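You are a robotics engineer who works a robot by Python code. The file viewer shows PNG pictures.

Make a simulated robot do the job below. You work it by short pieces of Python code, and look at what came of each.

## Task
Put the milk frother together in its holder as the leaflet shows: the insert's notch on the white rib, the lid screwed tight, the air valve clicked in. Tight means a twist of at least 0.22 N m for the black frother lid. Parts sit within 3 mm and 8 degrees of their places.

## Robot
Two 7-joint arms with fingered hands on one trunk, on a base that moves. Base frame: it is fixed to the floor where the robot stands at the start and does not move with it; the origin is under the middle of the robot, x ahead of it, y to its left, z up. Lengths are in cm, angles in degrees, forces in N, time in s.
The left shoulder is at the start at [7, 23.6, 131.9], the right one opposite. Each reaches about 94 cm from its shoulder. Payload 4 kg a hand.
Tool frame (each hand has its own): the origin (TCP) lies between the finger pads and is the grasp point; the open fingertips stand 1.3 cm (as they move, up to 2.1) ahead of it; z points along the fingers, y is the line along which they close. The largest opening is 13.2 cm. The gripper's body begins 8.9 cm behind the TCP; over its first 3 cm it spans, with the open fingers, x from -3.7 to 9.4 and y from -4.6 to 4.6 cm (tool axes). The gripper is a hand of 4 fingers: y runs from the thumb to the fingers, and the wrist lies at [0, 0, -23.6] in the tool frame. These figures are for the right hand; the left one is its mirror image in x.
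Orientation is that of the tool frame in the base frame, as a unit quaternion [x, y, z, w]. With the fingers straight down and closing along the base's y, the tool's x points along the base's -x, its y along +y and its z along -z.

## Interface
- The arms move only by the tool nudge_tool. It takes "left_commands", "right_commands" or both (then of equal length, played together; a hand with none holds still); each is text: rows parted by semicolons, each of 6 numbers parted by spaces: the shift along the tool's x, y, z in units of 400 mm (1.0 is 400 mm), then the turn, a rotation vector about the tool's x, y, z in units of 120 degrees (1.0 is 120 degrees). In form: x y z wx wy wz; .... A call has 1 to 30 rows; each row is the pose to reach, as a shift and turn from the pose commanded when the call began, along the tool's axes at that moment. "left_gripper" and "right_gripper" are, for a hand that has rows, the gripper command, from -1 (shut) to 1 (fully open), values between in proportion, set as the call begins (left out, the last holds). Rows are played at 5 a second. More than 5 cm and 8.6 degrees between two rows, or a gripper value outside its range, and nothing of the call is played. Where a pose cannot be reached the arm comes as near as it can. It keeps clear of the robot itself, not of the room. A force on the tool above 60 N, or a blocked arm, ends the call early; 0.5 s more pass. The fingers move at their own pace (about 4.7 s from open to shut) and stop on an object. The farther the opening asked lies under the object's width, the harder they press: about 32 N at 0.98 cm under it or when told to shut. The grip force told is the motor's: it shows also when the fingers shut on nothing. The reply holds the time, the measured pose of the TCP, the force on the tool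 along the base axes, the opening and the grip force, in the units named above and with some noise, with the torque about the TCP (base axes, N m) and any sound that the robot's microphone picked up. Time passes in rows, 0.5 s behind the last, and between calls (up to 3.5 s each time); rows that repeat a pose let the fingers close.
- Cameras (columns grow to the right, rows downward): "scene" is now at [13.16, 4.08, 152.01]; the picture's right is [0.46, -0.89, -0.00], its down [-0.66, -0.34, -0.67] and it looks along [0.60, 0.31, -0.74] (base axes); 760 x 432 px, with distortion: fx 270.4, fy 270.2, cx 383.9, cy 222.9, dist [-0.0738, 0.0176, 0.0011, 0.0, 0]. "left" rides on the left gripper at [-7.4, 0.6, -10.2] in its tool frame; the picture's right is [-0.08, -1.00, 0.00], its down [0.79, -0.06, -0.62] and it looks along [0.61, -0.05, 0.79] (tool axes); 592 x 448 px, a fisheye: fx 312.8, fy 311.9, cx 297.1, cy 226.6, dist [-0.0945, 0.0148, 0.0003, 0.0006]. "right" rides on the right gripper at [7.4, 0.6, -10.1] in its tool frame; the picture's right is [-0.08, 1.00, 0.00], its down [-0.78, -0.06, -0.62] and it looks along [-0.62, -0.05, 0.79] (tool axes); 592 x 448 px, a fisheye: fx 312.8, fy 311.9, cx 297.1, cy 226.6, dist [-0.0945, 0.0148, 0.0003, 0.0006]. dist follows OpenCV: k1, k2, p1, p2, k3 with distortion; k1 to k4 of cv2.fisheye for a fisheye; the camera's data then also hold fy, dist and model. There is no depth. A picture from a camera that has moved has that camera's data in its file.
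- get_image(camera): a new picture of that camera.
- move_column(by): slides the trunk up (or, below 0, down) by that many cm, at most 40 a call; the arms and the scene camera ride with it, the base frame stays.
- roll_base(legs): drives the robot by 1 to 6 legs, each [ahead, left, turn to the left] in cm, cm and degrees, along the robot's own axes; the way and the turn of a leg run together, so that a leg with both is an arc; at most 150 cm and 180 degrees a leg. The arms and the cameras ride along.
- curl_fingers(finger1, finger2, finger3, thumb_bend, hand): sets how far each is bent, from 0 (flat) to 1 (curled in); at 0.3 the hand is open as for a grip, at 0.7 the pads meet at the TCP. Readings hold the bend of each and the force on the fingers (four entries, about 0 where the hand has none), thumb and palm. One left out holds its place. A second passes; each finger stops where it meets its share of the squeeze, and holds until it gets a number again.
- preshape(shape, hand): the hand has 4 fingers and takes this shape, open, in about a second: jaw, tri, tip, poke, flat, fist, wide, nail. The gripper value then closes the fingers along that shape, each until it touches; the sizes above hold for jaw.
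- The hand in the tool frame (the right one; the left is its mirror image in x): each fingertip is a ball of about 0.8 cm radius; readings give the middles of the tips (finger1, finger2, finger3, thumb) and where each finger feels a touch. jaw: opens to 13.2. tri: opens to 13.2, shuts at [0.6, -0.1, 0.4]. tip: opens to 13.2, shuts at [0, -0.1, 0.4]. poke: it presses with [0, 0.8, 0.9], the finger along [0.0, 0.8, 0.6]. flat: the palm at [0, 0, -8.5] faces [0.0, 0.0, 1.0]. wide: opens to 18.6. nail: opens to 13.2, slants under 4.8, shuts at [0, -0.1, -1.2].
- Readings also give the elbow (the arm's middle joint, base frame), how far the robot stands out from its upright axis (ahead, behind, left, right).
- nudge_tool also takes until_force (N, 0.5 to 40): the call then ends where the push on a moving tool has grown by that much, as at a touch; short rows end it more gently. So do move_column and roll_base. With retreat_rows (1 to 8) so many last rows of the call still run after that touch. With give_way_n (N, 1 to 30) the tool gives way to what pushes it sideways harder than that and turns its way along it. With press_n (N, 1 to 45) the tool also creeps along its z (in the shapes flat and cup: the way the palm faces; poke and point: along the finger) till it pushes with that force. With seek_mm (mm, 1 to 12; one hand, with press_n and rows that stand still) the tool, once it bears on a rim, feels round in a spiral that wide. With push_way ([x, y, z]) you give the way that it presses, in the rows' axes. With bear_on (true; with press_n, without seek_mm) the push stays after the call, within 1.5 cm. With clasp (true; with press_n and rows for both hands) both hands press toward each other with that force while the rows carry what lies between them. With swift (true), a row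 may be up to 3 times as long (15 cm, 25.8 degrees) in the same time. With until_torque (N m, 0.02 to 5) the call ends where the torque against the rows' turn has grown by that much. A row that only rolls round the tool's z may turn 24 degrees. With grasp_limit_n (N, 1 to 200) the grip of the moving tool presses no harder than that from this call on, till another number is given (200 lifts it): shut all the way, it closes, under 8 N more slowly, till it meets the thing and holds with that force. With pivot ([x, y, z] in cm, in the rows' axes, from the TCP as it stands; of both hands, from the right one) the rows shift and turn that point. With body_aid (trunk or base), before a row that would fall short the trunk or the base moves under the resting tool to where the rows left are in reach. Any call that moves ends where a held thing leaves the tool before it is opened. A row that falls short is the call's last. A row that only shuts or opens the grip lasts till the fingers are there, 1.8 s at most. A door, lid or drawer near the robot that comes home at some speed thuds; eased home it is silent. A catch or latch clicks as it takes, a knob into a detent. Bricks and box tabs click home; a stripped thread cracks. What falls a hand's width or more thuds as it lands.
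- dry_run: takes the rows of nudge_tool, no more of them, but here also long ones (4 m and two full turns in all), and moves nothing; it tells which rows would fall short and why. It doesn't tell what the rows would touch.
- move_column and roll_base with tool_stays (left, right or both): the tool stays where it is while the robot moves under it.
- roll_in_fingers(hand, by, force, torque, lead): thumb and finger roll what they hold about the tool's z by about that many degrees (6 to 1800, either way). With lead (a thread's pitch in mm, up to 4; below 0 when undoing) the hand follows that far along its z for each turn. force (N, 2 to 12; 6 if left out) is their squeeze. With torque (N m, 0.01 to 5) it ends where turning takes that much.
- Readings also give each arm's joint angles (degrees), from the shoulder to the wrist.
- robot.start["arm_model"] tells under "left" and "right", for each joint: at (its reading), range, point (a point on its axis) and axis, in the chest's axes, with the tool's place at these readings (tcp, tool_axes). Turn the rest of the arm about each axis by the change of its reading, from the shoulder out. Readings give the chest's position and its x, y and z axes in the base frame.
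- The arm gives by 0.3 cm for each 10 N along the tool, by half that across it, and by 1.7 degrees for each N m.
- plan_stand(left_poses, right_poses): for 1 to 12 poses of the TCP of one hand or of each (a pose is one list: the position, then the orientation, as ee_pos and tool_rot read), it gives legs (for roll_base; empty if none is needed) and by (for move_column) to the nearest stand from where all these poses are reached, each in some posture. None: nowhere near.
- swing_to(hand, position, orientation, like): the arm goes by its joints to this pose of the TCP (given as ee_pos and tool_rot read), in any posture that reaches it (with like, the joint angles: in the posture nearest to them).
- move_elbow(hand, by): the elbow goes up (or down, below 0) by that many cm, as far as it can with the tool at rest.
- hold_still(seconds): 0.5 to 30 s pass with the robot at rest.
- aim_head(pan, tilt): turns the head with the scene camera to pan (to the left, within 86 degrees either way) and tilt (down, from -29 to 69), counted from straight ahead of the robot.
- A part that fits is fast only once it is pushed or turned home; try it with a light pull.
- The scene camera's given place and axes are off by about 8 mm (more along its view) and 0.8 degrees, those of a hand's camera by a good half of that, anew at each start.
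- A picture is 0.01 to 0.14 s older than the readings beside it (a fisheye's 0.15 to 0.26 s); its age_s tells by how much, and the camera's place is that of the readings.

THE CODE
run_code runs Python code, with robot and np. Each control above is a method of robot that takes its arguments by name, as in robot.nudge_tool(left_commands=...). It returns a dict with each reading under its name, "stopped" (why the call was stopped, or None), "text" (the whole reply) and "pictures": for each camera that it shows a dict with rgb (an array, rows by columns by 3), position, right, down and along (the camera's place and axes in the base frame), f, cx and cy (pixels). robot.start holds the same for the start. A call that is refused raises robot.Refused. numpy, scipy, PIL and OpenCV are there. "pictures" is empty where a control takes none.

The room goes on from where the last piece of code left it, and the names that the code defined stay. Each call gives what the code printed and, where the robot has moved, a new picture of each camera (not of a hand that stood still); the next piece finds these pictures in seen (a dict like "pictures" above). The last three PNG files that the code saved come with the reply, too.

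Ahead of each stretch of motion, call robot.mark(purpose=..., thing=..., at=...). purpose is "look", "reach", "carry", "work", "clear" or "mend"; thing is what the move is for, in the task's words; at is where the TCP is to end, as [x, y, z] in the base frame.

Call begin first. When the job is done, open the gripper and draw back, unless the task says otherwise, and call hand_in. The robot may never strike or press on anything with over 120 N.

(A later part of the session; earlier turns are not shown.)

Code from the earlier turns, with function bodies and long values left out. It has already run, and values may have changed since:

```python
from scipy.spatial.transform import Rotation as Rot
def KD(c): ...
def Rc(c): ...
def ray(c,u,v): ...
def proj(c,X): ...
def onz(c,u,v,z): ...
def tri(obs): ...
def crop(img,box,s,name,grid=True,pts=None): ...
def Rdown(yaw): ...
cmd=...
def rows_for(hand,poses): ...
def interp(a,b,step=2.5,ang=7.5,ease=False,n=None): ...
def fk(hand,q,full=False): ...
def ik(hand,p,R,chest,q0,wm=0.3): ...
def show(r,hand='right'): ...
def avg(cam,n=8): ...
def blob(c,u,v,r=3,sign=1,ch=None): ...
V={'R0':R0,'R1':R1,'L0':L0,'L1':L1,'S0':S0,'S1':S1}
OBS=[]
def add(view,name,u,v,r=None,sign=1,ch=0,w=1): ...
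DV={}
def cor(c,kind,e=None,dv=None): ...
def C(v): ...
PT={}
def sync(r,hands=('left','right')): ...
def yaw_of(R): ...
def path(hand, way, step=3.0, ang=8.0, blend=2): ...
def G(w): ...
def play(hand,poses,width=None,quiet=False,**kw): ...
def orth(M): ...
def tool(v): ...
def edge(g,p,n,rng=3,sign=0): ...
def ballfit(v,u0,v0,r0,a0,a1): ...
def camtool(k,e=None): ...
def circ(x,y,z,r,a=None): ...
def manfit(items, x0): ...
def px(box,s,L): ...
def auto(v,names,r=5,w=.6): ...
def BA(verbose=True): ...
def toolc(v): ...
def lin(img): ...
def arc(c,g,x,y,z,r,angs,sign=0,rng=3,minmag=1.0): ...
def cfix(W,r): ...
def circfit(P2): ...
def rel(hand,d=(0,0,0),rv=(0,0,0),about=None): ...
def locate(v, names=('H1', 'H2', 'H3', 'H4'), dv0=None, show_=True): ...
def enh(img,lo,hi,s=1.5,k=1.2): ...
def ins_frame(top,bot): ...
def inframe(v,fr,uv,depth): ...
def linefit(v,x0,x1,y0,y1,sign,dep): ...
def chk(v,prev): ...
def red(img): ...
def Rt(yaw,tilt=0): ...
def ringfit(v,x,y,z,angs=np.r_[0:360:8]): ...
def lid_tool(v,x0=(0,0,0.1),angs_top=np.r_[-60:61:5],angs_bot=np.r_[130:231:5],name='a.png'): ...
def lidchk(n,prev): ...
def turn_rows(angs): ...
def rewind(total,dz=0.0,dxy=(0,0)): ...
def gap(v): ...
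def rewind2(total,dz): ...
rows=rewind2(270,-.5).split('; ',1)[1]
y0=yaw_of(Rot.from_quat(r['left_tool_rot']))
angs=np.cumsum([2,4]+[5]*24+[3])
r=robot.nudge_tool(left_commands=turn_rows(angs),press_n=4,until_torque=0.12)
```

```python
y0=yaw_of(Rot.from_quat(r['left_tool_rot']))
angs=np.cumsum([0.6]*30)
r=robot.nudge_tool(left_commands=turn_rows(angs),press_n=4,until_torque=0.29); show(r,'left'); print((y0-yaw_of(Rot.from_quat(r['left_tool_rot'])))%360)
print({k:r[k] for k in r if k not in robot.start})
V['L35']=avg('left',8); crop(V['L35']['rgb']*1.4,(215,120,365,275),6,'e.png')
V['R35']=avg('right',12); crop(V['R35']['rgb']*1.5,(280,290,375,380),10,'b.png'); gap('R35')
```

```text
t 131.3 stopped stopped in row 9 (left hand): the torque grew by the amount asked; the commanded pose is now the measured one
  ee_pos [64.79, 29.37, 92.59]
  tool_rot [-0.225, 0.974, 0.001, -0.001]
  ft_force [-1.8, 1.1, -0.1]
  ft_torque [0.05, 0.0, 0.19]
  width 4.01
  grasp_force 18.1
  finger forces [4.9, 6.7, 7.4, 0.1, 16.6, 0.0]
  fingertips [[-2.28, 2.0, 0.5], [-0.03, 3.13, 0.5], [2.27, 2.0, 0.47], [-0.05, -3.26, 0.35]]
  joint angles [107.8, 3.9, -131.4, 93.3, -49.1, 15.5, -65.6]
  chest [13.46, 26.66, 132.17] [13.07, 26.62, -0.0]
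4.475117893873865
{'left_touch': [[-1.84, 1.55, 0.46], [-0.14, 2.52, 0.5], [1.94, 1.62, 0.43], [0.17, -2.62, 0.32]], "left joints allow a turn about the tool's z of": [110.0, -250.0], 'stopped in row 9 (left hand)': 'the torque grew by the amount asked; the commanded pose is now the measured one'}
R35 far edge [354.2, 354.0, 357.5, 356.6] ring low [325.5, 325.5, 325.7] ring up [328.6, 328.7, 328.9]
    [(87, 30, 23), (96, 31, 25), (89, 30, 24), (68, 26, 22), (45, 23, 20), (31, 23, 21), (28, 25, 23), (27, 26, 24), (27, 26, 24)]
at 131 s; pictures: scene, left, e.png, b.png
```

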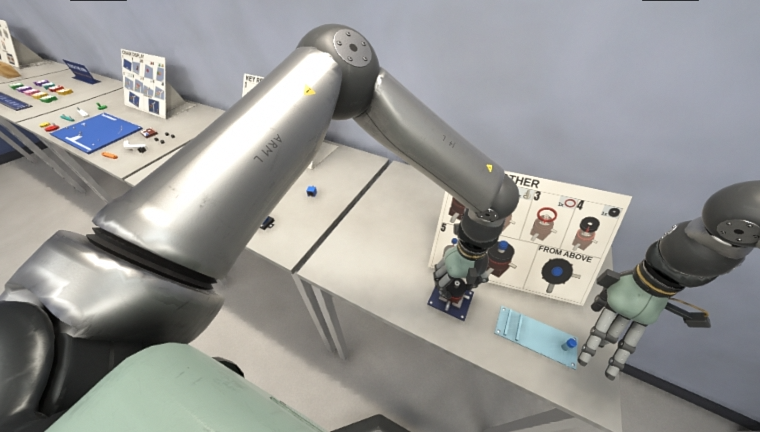

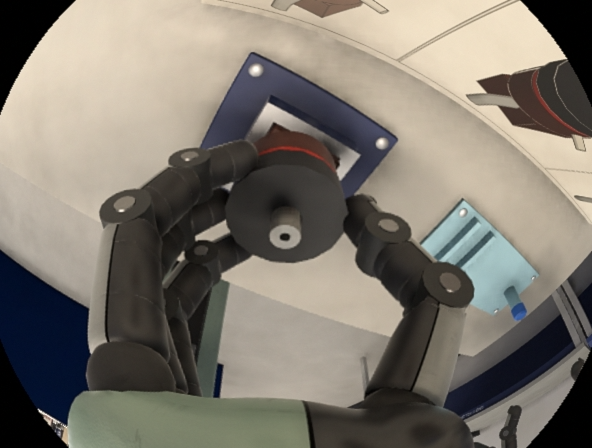

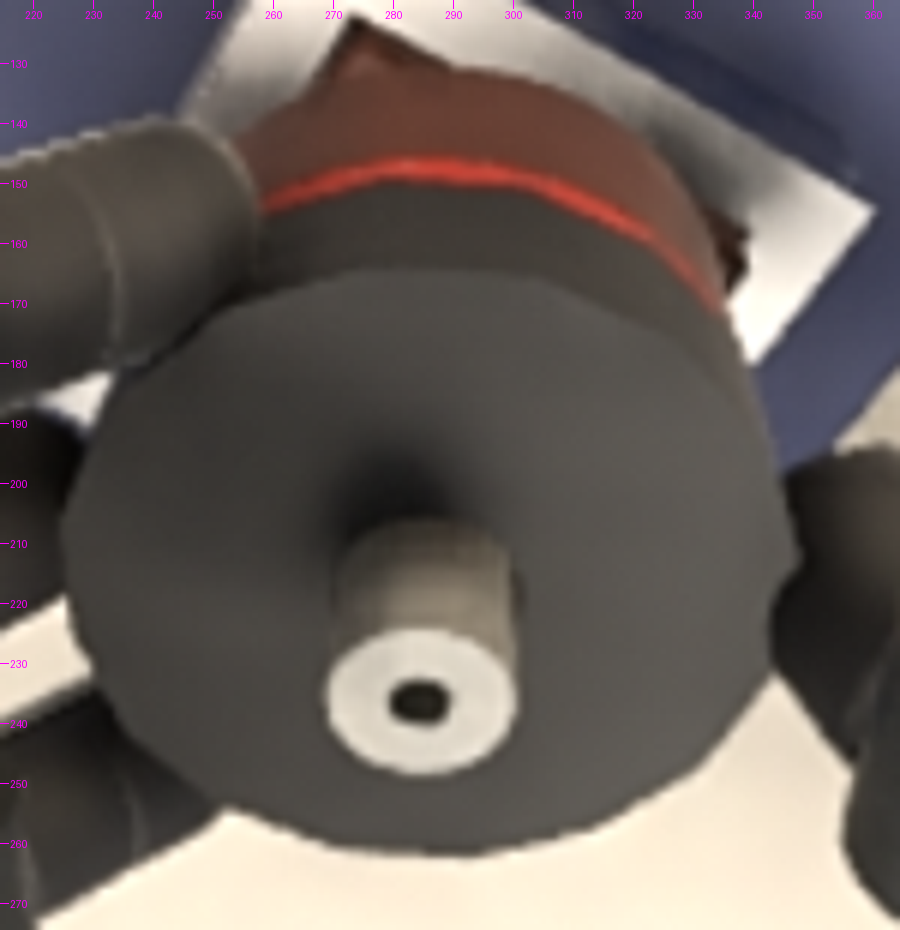

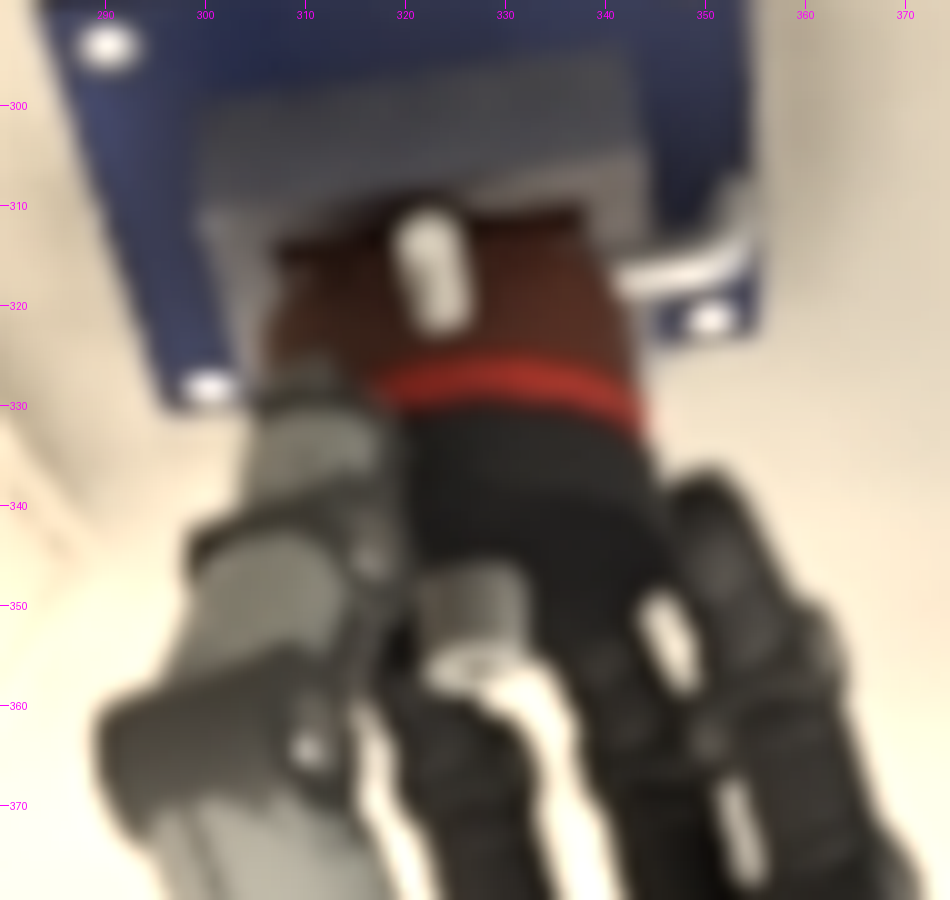

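```python
y0=yaw_of(Rot.from_quat(r['left_tool_rot']))
r=robot.nudge_tool(left_commands=turn_rows([.3,.6,.9,1.2]),press_n=3,until_torque=0.22); show(r,'left'); print((y0-yaw_of(Rot.from_quat(r['left_tool_rot'])))%360)
print({k:r[k] for k in r if k not in robot.start})
```

```text
t 132.2 stopped None
  ee_pos [64.79, 29.37, 92.58]
  tool_rot [-0.218, 0.976, 0.001, -0.001]
  ft_force [-1.6, 0.7, 2.0]
  ft_torque [0.03, -0.02, 0.31]
  width 4.01
  grasp_force 17.7
  finger forces [4.9, 7.0, 7.7, 0.0, 17.3, 0.1]
  fingertips [[-2.28, 2.0, 0.5], [-0.03, 3.13, 0.5], [2.27, 2.0, 0.47], [-0.05, -3.26, 0.35]]
  joint angles [107.8, 3.7, -131.5, 93.1, -49.0, 15.7, -66.5]
  chest [13.52, 26.7, 131.97] [13.07, 26.63, -0.0]
0.8331090079269394
{'left_touch': [[-1.89, 1.59, 0.5], [-0.07, 2.54, 0.53], [1.88, 1.58, 0.44], [0.15, -2.62, 0.34]], "left joints allow a turn about the tool's z of": [110.0, -250.0]}
at 132 s; pictures: scene
```

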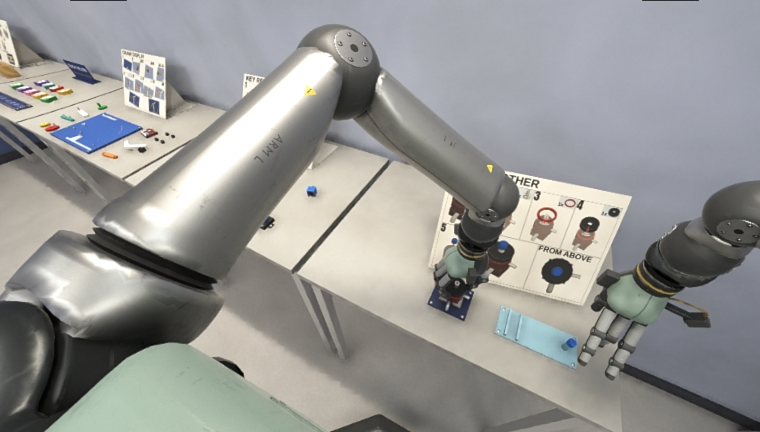

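```python
V['R36']=avg('right',10); locate('R36',('T1','T2','T3','T4','H1','H2'),DV['R23'])
print(toolc('R36')[0],yaw_of(toolc('R36')[1]),PT['V'])
def cyl(x,y,z,r,h): return np.r_[circ(x,y,z,r,np.r_[0:360:20]),circ(x,y,z-h,r,np.r_[0:360:20])]
vx,vy,vz=PT['V']
u=proj(C('R13'),PT['V'])[0].astype(int); crop(V['R13']['rgb']*1.6,(u[0]-22,u[1]-55,u[0]+48,u[1]+25),11,'a.png',pts=proj(C('R13'),cyl(vx,vy,vz,.9,1.3)))
u=proj(C('L31') if 'L31' in DV else cor(V['L31'],'L'),PT['V'])[0].astype(int); crop(V['L31']['rgb']*1.3,(u[0]-45,u[1]-55,u[0]+35,u[1]+30),11,'b.png')
u=proj(C('R36'),PT['V'])[0].astype(int); crop(V['R36']['rgb']*1.3,(u[0]-30,u[1]-30,u[0]+30,u[1]+30),11,'c.png',pts=proj(C('R36'),cyl(vx,vy,vz,.9,1.3)))
```

```text
R36 shift [-0.069 -0.025  0.075] [-0.016  0.076 -0.019] res [ 0.161 -0.026 -0.168  0.001 -0.046 -0.077 -0.007 -0.027 -0.06   0.119
  0.203  0.031]
[ 64.432   1.651 100.903] 85.14222614895036 [64.525  0.705 90.093]
at 132 s; pictures: a.png, b.png, c.png
```

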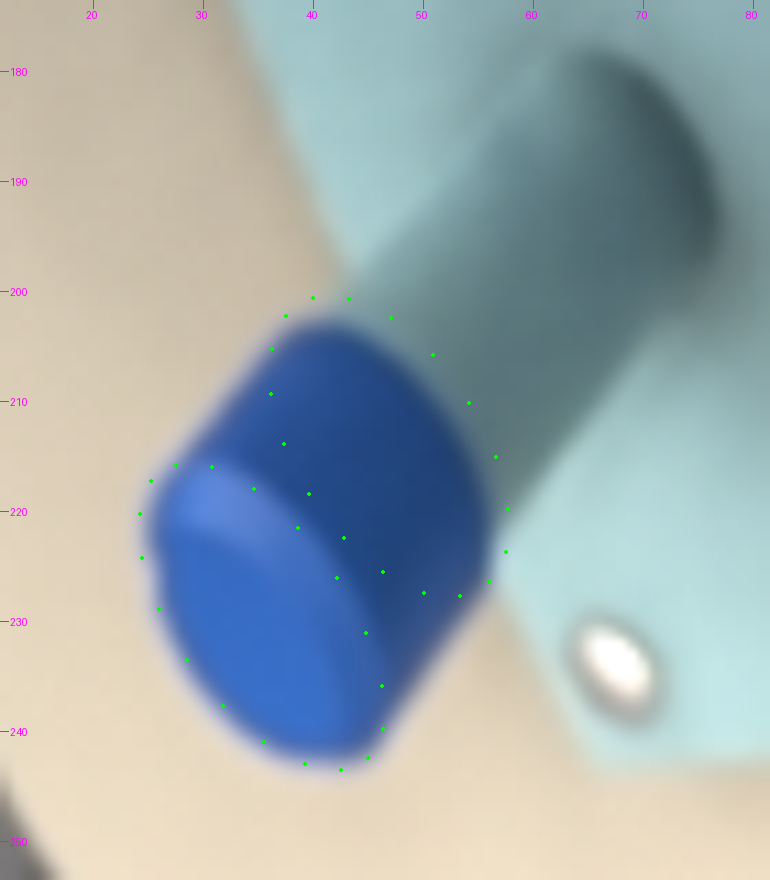

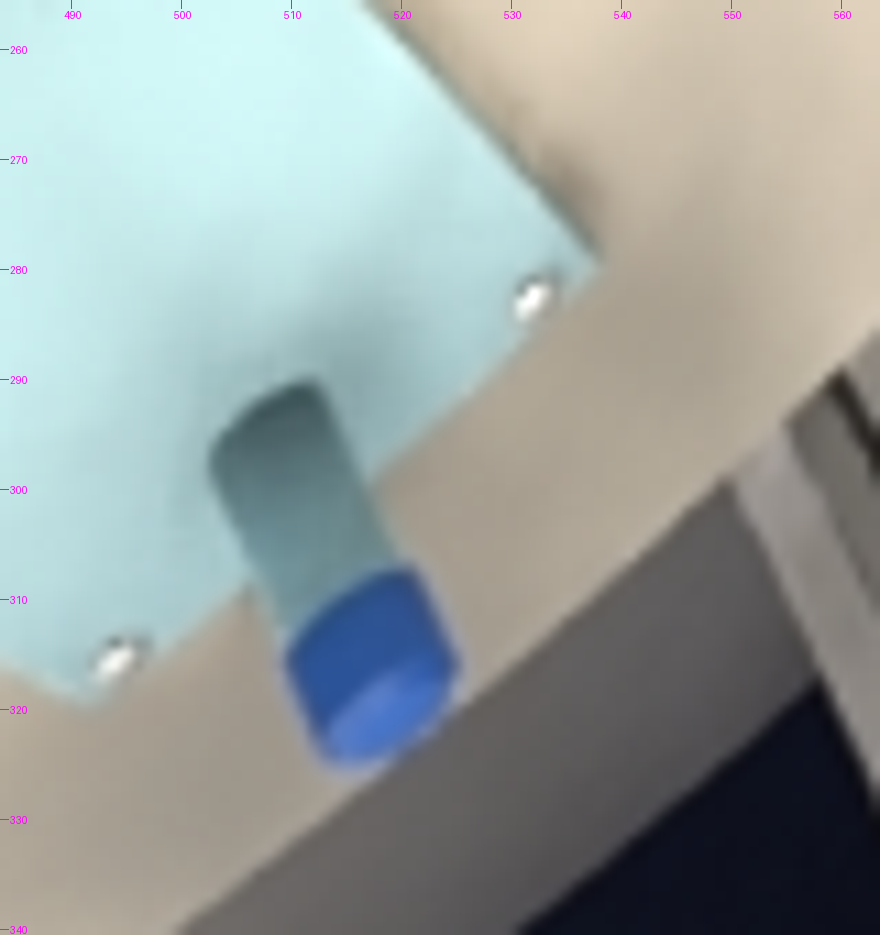

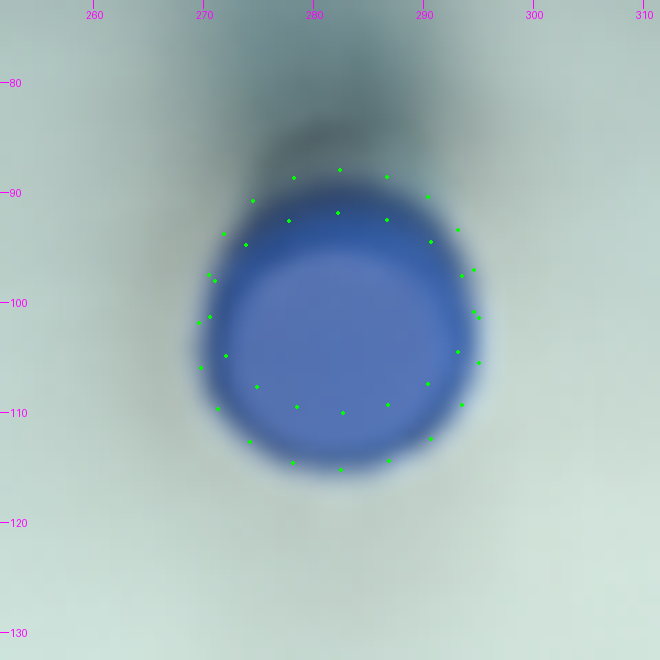

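```python
sync(r,('left',)); cmd['right']=(toolc('R36')[0],Rt(85,1.7))
robot.mark(purpose='clear',thing='black frother lid',at=[62,48,102])
r=play('left',[cmd['left']],width=7.0,quiet=True); print(r['t'],r['left_width'],r['left_finger forces'],r['stopped'])
pl=path('left',[rel('left',(0,0,4.8)),((62,48,102),Rdown(95))],step=2.2)
pr=path('right',[((64.43,0.72,93),Rt(85,2.5)),((64.43,0.72,89.92),Rt(85,2.5))],step=1.15)
n=max(len(pl),len(pr))+1; print(len(pl),len(pr))
pl+= [pl[-1]]*(n-len(pl)); pr+=[pr[-1]]*(n-len(pr))
robot.mark(purpose='reach',thing='air valve',at=[64.43,0.72,89.92])
r=robot.nudge_tool(left_commands=rows_for('left',pl),right_commands=rows_for('right',pr),left_gripper=1,right_gripper=G(3.2))
cmd['left']=pl[-1];cmd['right']=pr[-1]; show(r,'left');show(r)
```

```text
133.8 7.13 [0.0, 0.0, 0.0, 0.0, 0.0, 0.1] None
13 12
t 137.4 stopped None
  ee_pos [62.13, 48.08, 101.7]
  tool_rot [0.732, -0.681, 0.003, 0.002]
  ft_force [-0.7, -0.4, -1.0]
  ft_torque [0.02, -0.03, 0.0]
  width 13.17
  grasp_force 0.1
  finger forces [0.0, 0.0, 0.1, 0.1, 0.0, 0.1]
  fingertips [[-2.22, 7.42, 0.48], [0.01, 7.38, 0.5], [2.34, 7.38, 0.51], [0.0, -7.63, 0.4]]
  joint angles [116.8, 38.9, -124.4, 113.4, -66.1, 12.2, -15.1]
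  chest [13.59, 26.78, 132.01] [13.07, 26.62, -0.0]
t 137.4 stopped None
  ee_pos [64.53, 0.85, 89.66]
  tool_rot [-0.676, 0.737, 0.016, -0.016]
  ft_force [-0.6, -0.4, 0.6]
  ft_torque [-0.05, -0.02, 0.01]
  width 3.17
  grasp_force 0.0
  finger forces [0.0, 0.1, 0.0, 0.1, 0.0, 0.0]
  fingertips [[2.31, 10.32, -1.34], [-0.08, 2.5, 0.49], [-2.37, 10.23, -1.24], [-0.07, -2.53, 0.32]]
  joint angles [100.6, 39.5, -126.8, 98.6, -60.4, 5.9, -27.6]
  chest [13.59, 26.78, 132.01] [13.07, 26.62, -0.0]
at 137 s; pictures: scene, right, left
```

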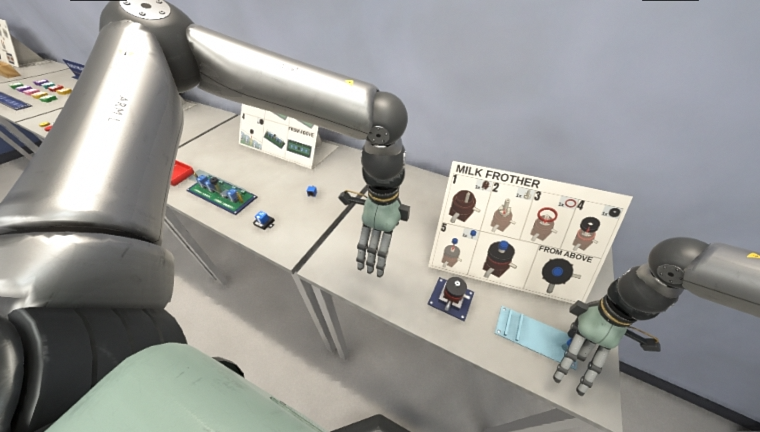

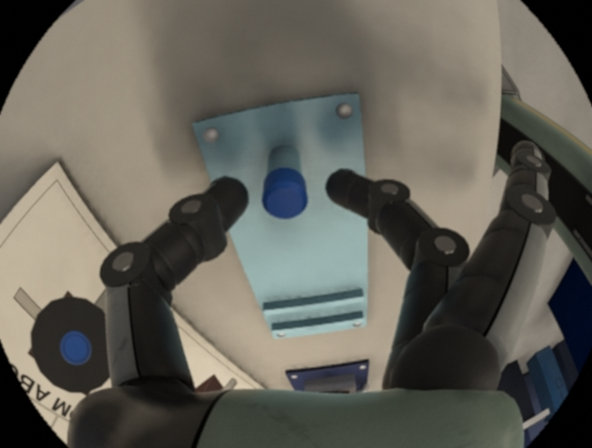

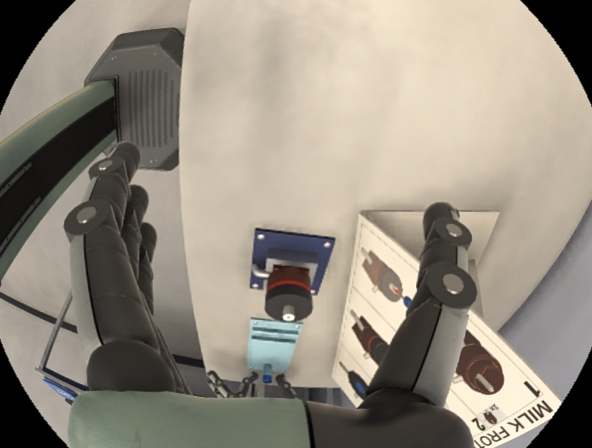

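```python
v='R37';V[v]=avg('right',10); locate(v,('T1','T2','T3','T4','H1','H2'),DV['R36'])
p,R=toolc(v); tips=np.array(r['right_fingertips']); print('tool',p,p+R.apply(tips[[1,3]]),R.inv().apply(np.array([vx,vy,89.48])-p))
crop(V[v]['rgb']*1.3,(205,120,370,250),6.5,'a.png',pts=list(proj(C(v),cyl(vx,vy,90.05,.88,1.15)))+list(proj(camtool('R'),tips[[1,3]])))
V['L37']=avg('left',10); u=proj(cor(V['L37'],'L'),[64.78,29.3,91])[0].astype(int); print(u); crop(V['L37']['rgb']*1.2,(u[0]-50,u[1]-60,u[0]+50,u[1]+40),10,'b.png',pts=proj(cor(V['L37'],'L'),[PT[k] for k in ('H1','H2','H3','H4','stem')]))
```

```text
R37 shift [-0.027  0.012 -0.121] [-0.057  0.092  0.06 ] res [-0.15   0.266  0.138 -0.369 -0.275  0.318 -0.162 -0.196  0.292  0.022
  0.304  0.008]
tool [64.464  0.909 89.722] [[61.96   1.204 89.348]
 [66.973  0.762 89.284]] [ 0.197 -0.09   0.238]
[290 294]
at 137 s; pictures: a.png, b.png
```

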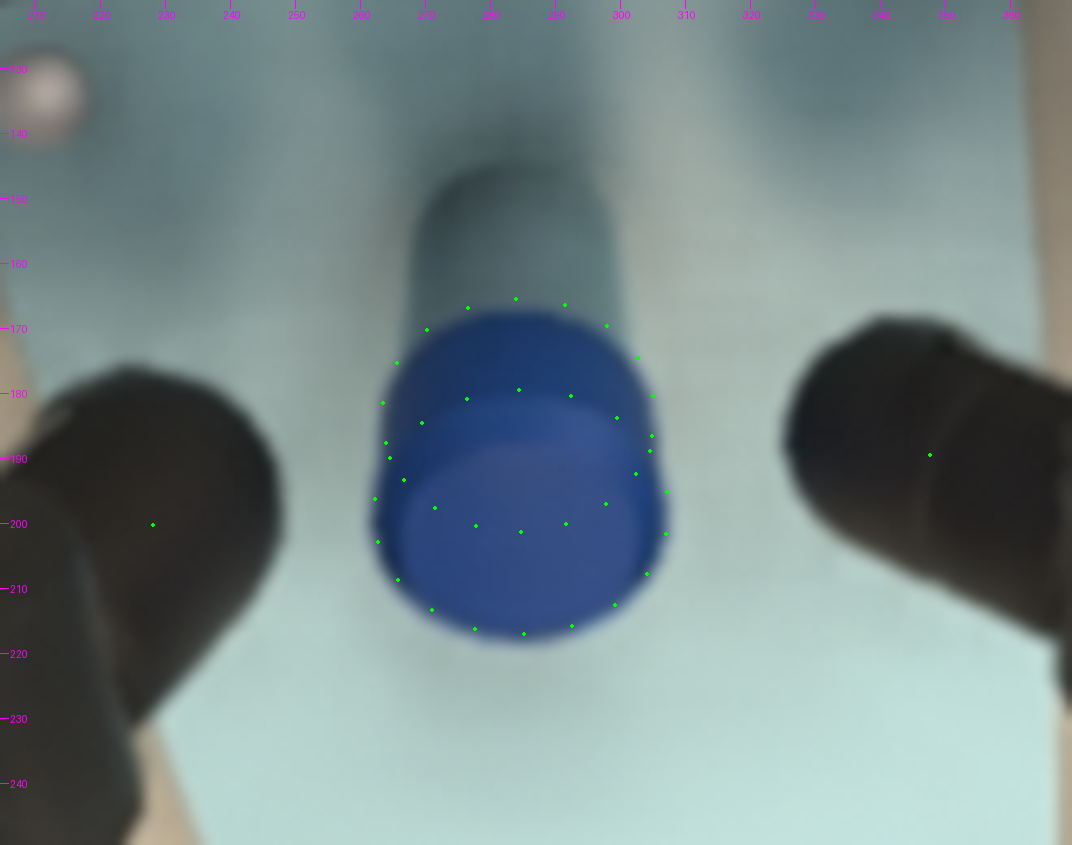

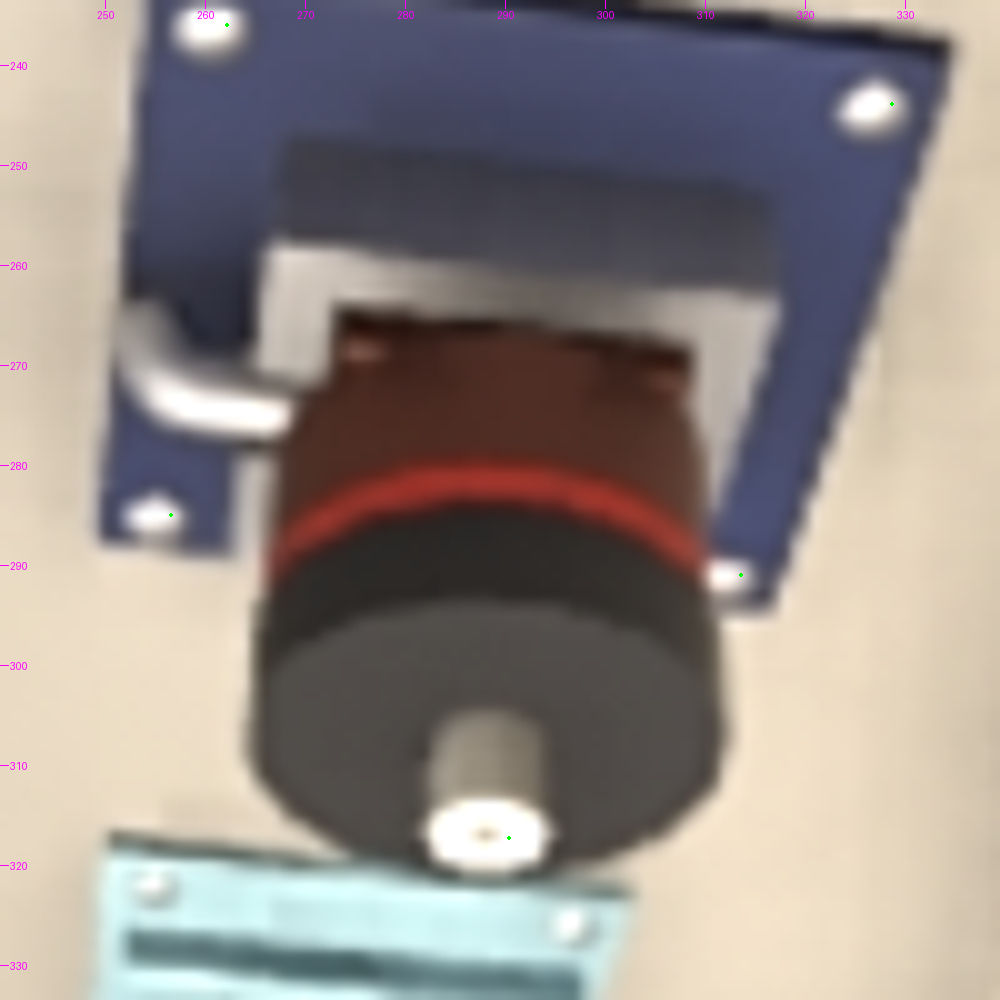

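```python
tgt=rel('right',(-.02,-.13,.14))
r=play('right',[tgt]*5,width=0,grasp_limit_n=12)
```

```text
t 138.9 stopped None
  ee_pos [64.35, 0.59, 89.89]
  tool_rot [-0.676, 0.737, 0.017, -0.017]
  ft_force [-0.2, 0.1, 0.7]
  ft_torque [-0.02, 0.0, 0.02]
  width 1.54
  grasp_force 12.1
  finger forces [0.0, 10.4, 0.0, 0.0, 10.4, 0.0]
  fingertips [[2.25, 9.72, -0.7], [0.01, 1.3, 0.47], [-2.35, 9.76, -0.81], [-0.05, -1.75, 0.29]]
  joint angles [100.8, 39.8, -126.7, 98.8, -60.6, 5.9, -27.7]
  chest [13.6, 26.78, 132.01] [13.07, 26.62, -0.0]
  yaw 85.05 z axis [ -2.751   0.119 -57.234]
  * left_mean force [-0.06, -0.03, -0.06]
  * right_mean force [0.01, -0.2, 0.15]
  * right_touch [None, [0.04, 0.79, 0.46], None, [-0.03, -1.03, 0.3]]
  * right joints allow a turn about the tool's z of [210.0, -150.0]
at 139 s; pictures: scene, right
```

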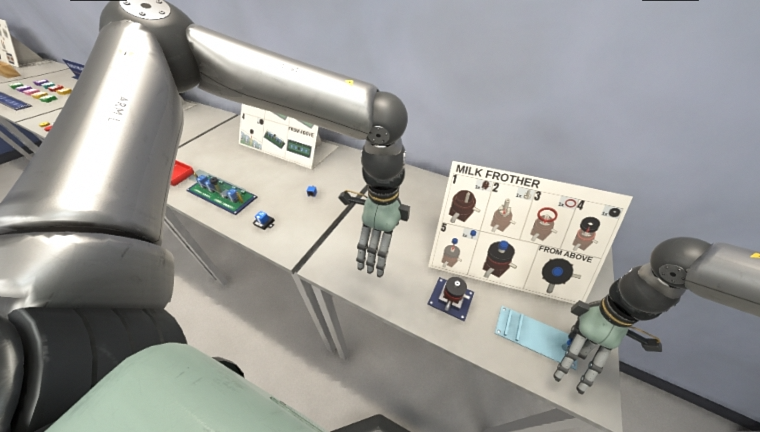

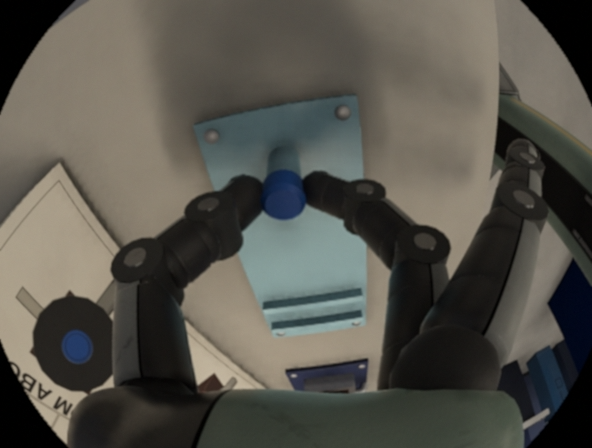

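```python
v='R38';V[v]=avg('right',10); locate(v,('T1','T2','T3','T4','H1','H2'),DV['R37'])
p,R=toolc(v); tips=np.array(r['right_fingertips']); print('tool',p,p+R.apply(tips[[1,3]]),R.inv().apply(np.array([vx,vy+.06,89.48])-p))
crop(V[v]['rgb']*1.3,(205,120,370,250),6.5,'a.png',pts=list(proj(C(v),cyl(vx,vy+.06,90.05,.88,1.15)))+list(proj(camtool('R'),tips[[1,3]])))
```

```text
moved R38 T4 281.33090805959574 332.46534912181346 282.7656436827421 347.576325229175
R38 shift [-0.04  -0.068 -0.011] [0.011 0.169 0.089] res [ -0.067   0.44   -0.051  -0.327   0.805   0.565  -1.753 -15.321   0.162
   0.03    0.277   0.143]
tool [64.415  0.748 89.887] [[63.098  0.85  89.48 ]
 [66.148  0.649 89.514]] [-0.027 -0.127  0.402]
at 139 s; pictures: a.png
```

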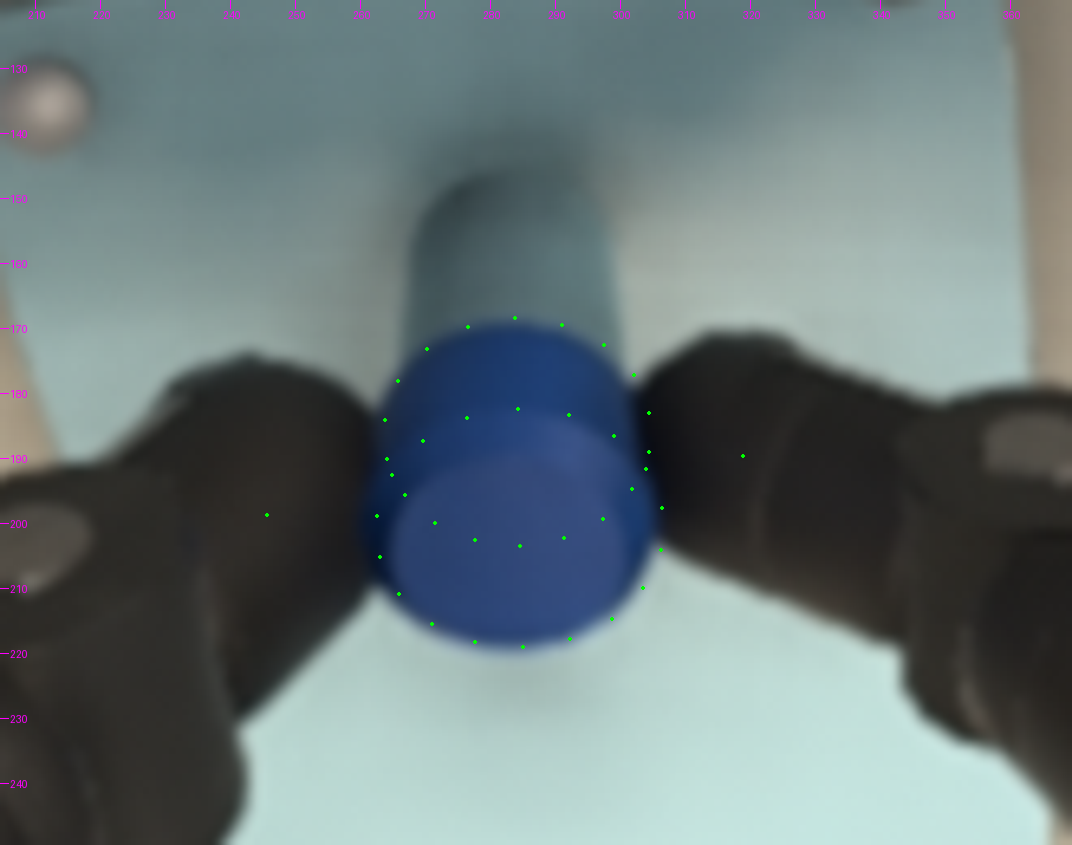

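```python
OBS[:]=[o for o in OBS if o[0] not in ('R38','L24','L25')]
cmd['right']=(np.array([64.415,0.748,89.887]),cmd['right'][1])
robot.mark(purpose='carry',thing='air valve',at=[64.62,29.28,95.1])
Rv=cmd['right'][1]
ps=[rel('right',(0,0,z)) for z in (.3,.9,1.7,2.7)]
keep=cmd['right']; cmd['right']=ps[-1]
ps2=path('right',[((64.42,0.75,95),Rv),((64.5,14,99.3),Rv),((64.62,29.28,99.3),Rv),((64.62,29.28,98.1),Rv)],step=2.4)[1:]
cmd['right']=keep; ps=ps+ps2+[ps2[-1]]; print(len(ps),[round(float(a[0][2]),1) for a in ps])
r=play('right',ps)
```

```text
20 [90.2, 90.8, 91.6, 92.6, 94.5, 95.7, 96.4, 97.1, 97.9, 98.6, 99.1, 99.3, 99.3, 99.3, 99.3, 99.3, 99.1, 98.5, 98.1, 98.1]
t 143.2 stopped None
  ee_pos [64.66, 29.34, 98.12]
  tool_rot [-0.676, 0.737, 0.016, -0.017]
  ft_force [0.3, -0.2, -0.5]
  ft_torque [0.0, 0.0, 0.0]
  width 1.54
  grasp_force 11.8
  finger forces [0.0, 10.8, 0.1, 0.0, 10.7, 0.0]
  fingertips [[2.33, 7.7, 0.29], [0.01, 1.3, 0.47], [-2.3, 7.99, 0.47], [-0.05, -1.75, 0.29]]
  joint angles [103.0, 3.0, -113.2, 85.4, -68.7, 17.1, -2.5]
  chest [13.47, 26.88, 132.08] [13.07, 26.62, -0.0]
  yaw 85.05 z axis [ -2.673   0.034 -57.238]
  * right_touch [None, [0.05, 0.69, 0.35], None, [-0.06, -1.05, 0.25]]
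  * right joints allow a turn about the tool's z of [180.0, -190.0]
at 143 s; pictures: scene, right
```

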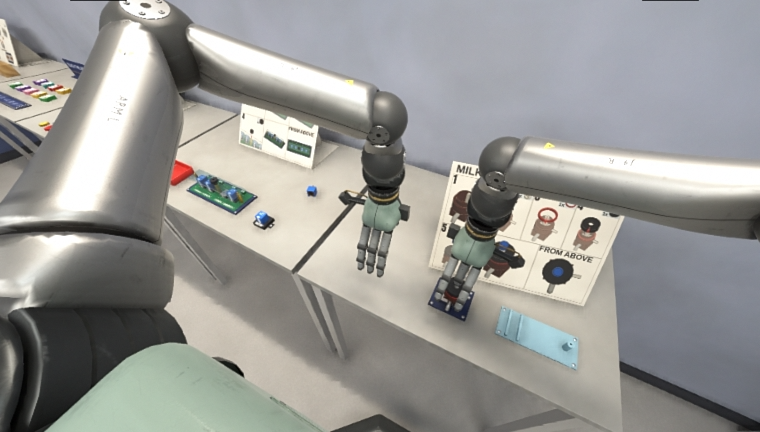

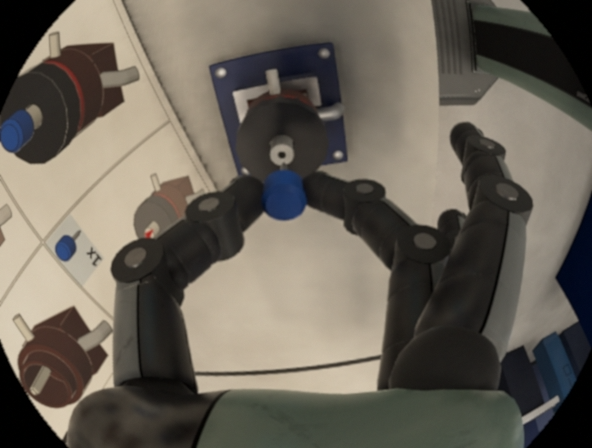

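```python
def vchk(n,prevR=None,prevL=None):
    a,b='R%d'%n,'L%d'%n; V[a]=avg('right',14); V[b]=avg('left',20); V['S%d'%n]=avg('scene',3)
    locate(a,('H1','H2','H3'),DV.get(prevR)); locate(b,('H1','H3','H4'),DV.get(prevL))
    print('tool',toolc(a)[0],tool(a)[0])
    crop(V[a]['rgb']*1.4,(240,120,335,230),9,'a.png',pts=proj(C(a),PT['stem']))
    crop(V[b]['rgb']*1.3,(255,295,320,365),14,'b.png',pts=proj(C(b),PT['stem']))
    crop(V['S%d'%n]['rgb'],(425,250,495,320),12,'c.png')
vchk(39)
```

```text
R39 shift [-0.054  0.044  0.056] [-0.042  0.082 -0.027] res [-0.207  0.093 -0.038 -0.09   0.324  0.04 ]
L39 shift [-0.048  0.013 -0.016] [ 0.058 -0.031 -0.018] res [ 0.046 -0.205 -0.205  0.24   0.123 -0.091]
tool [64.572 29.361 98.286] [64.641 29.306 98.225]
at 143 s; pictures: a.png, b.png, c.png
```

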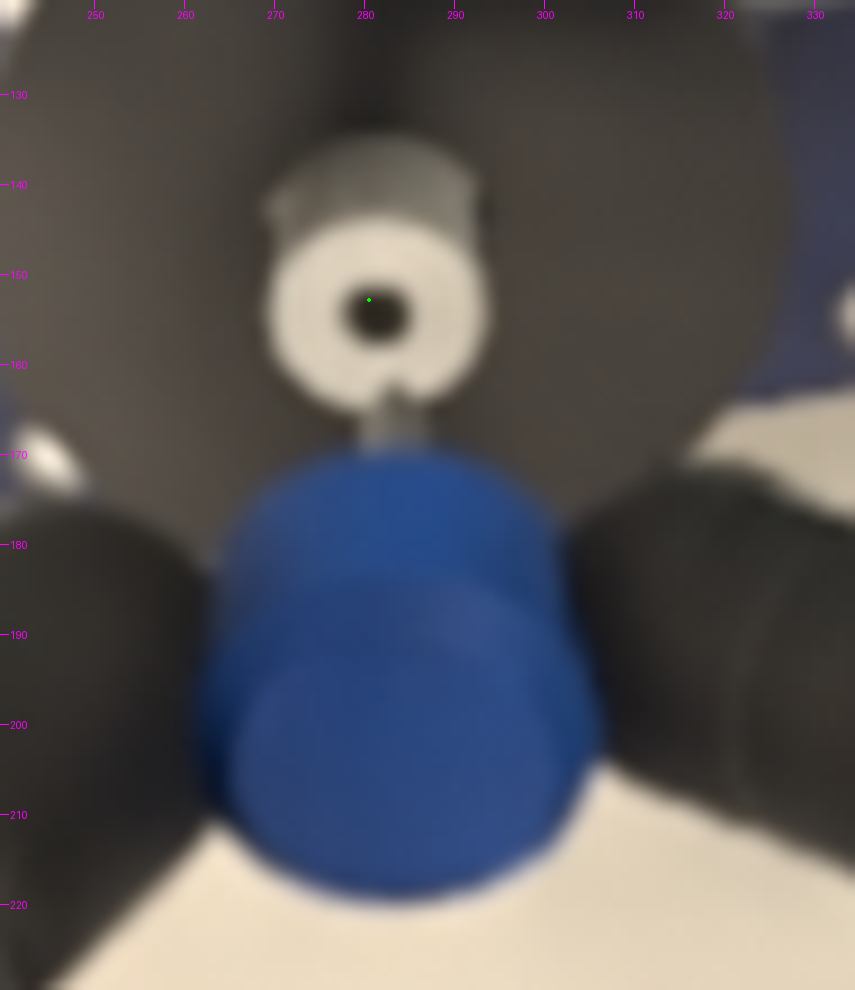

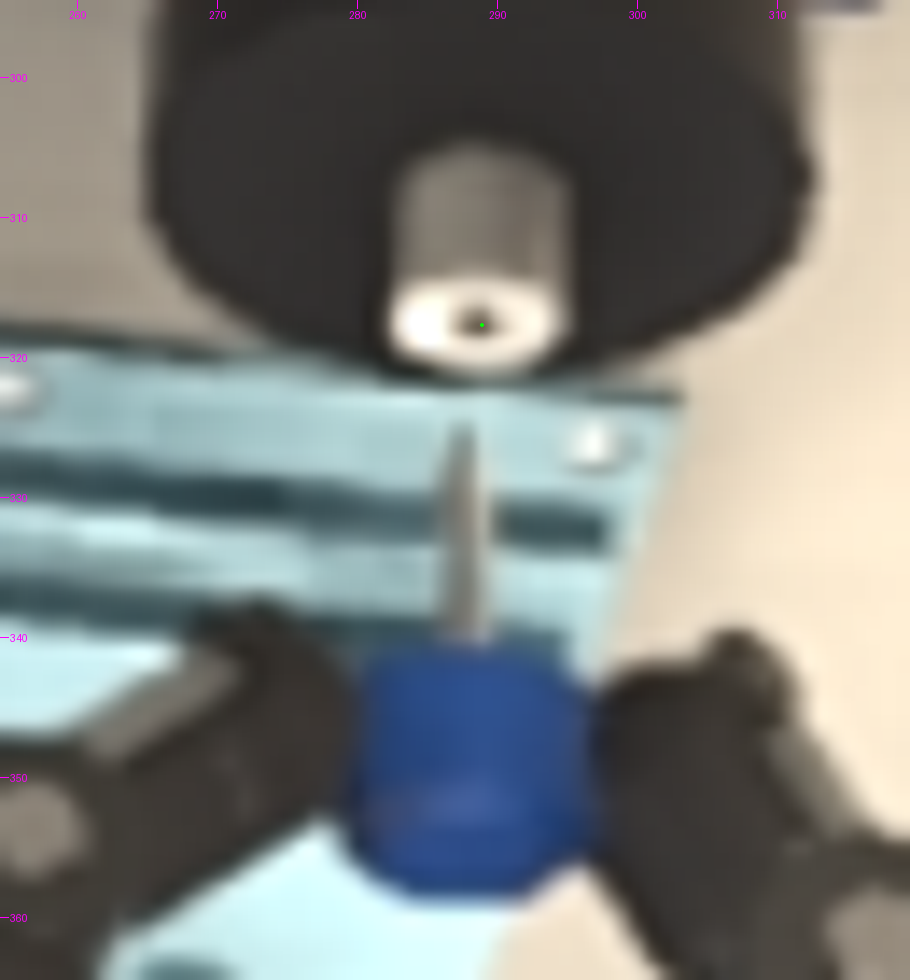

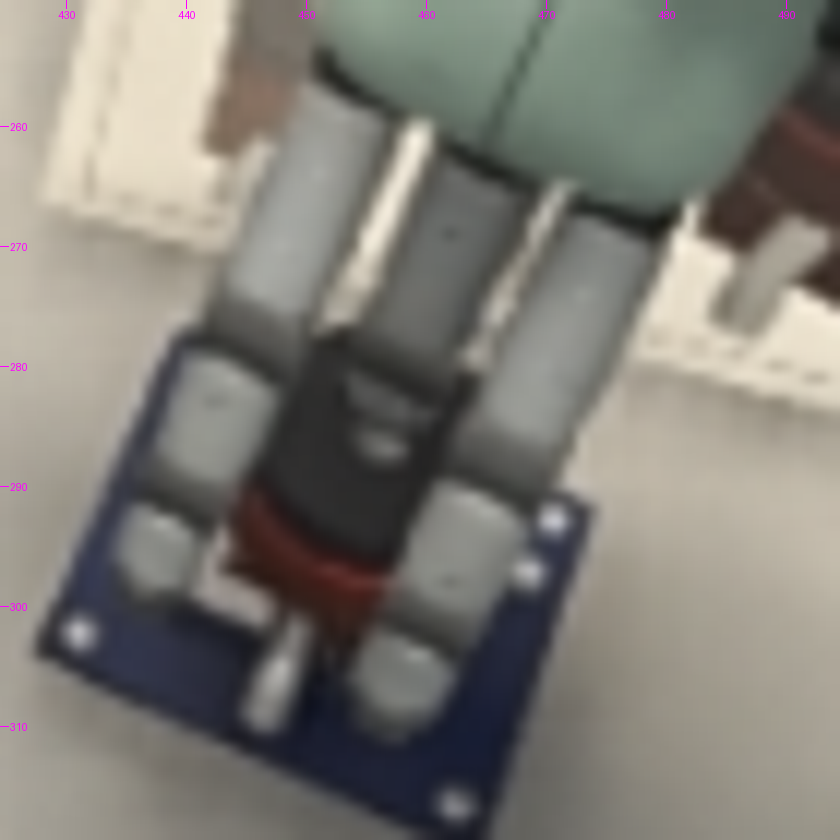

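```python
cR,cL=C('R39'),C('L39')
hole=tri([(cR,281.4,154.3),(cL,288.5,317.5)]);tip=tri([(cR,283.3,162.8),(cL,287.7,325.0)]);top=tri([(cR,283.3,205),(cL,287.6,355.7)])
print(hole,tip,top,sep='\n'); print(hole[0]-tip[0],top[0]-tip[0])
```

```text
(array([64.774, 29.34 , 94.033]), [0.01, 0.01])
(array([64.691, 29.37 , 95.012]), [0.01, 0.01])
(array([64.718, 29.388, 98.668]), [0.02, 0.02])
[ 0.082 -0.031 -0.979] [0.027 0.018 3.656]
at 143 s; pictures: none, as the robot has not moved
```

```python
cmd_before=cmd['right']
ps=[rel('right',(.06,-.02,-.25)),rel('right',(.08,-.03,-.5))]
ps+=interp(ps[-1],rel('right',(.07,-.04,-3.5)),step=.22)
r=play('right',ps,until_force=4)
```

```text
t 146.0 stopped stopped in row 12 (right hand): the force on the tool changed by as much as was asked; the commanded pose now lies on the row's line, as far along as the tool got
  ee_pos [64.68, 29.4, 96.01]
  tool_rot [-0.676, 0.737, 0.017, -0.017]
  ft_force [0.5, 0.6, -0.1]
  ft_torque [0.0, -0.01, -0.01]
  width 1.53
  grasp_force 11.8
  finger forces [0.0, 10.6, 0.0, 0.0, 10.3, 0.0]
  fingertips [[2.33, 7.7, 0.29], [0.01, 1.3, 0.47], [-2.27, 7.82, 0.42], [0.01, -1.72, 0.21]]
  joint angles [101.0, 2.6, -114.2, 84.5, -67.5, 15.5, -2.9]
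  chest [13.47, 26.9, 132.07] [13.08, 26.62, -0.0]
  yaw 85.05 z axis [ -2.751   0.119 -57.234]
  * right_touch [None, [-0.09, 0.74, 0.49], None, [-0.01, -0.92, 0.23]]
  * right joints allow a turn about the tool's z of [180.0, -190.0]
  * stopped in row 12 (right hand) the force on the tool changed by as much as was asked; the commanded pose now lies on the row's line, as far along as the tool got
at 146 s; pictures: scene, right
```

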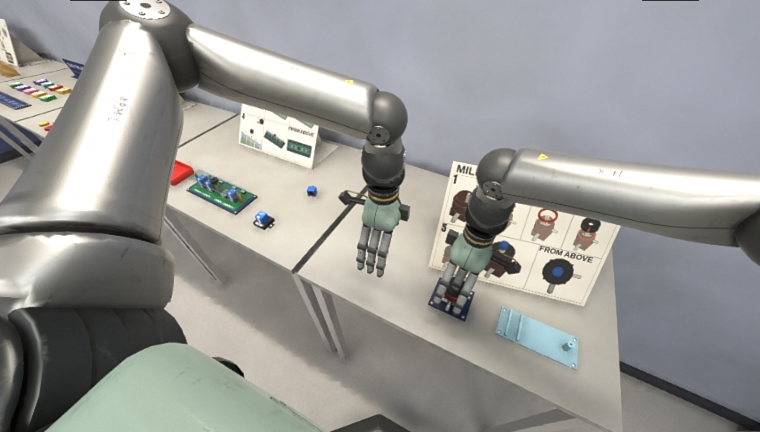

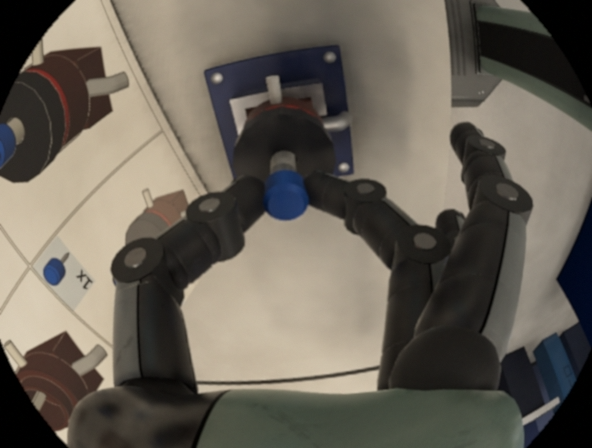

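```python
vchk(40,'R39','L39')
```

```text
R40 shift [-0.048  0.04  -0.046] [ 0.002  0.046 -0.021] res [-0.077  0.225 -0.049 -0.054  0.165 -0.155]
L40 shift [-0.04  -0.002 -0.021] [ 0.053 -0.026 -0.008] res [ 0.039 -0.242 -0.146  0.236  0.078 -0.051]
tool [64.675 29.264 96.31 ] [64.733 29.223 96.355]
at 146 s; pictures: a.png, b.png, c.png
```

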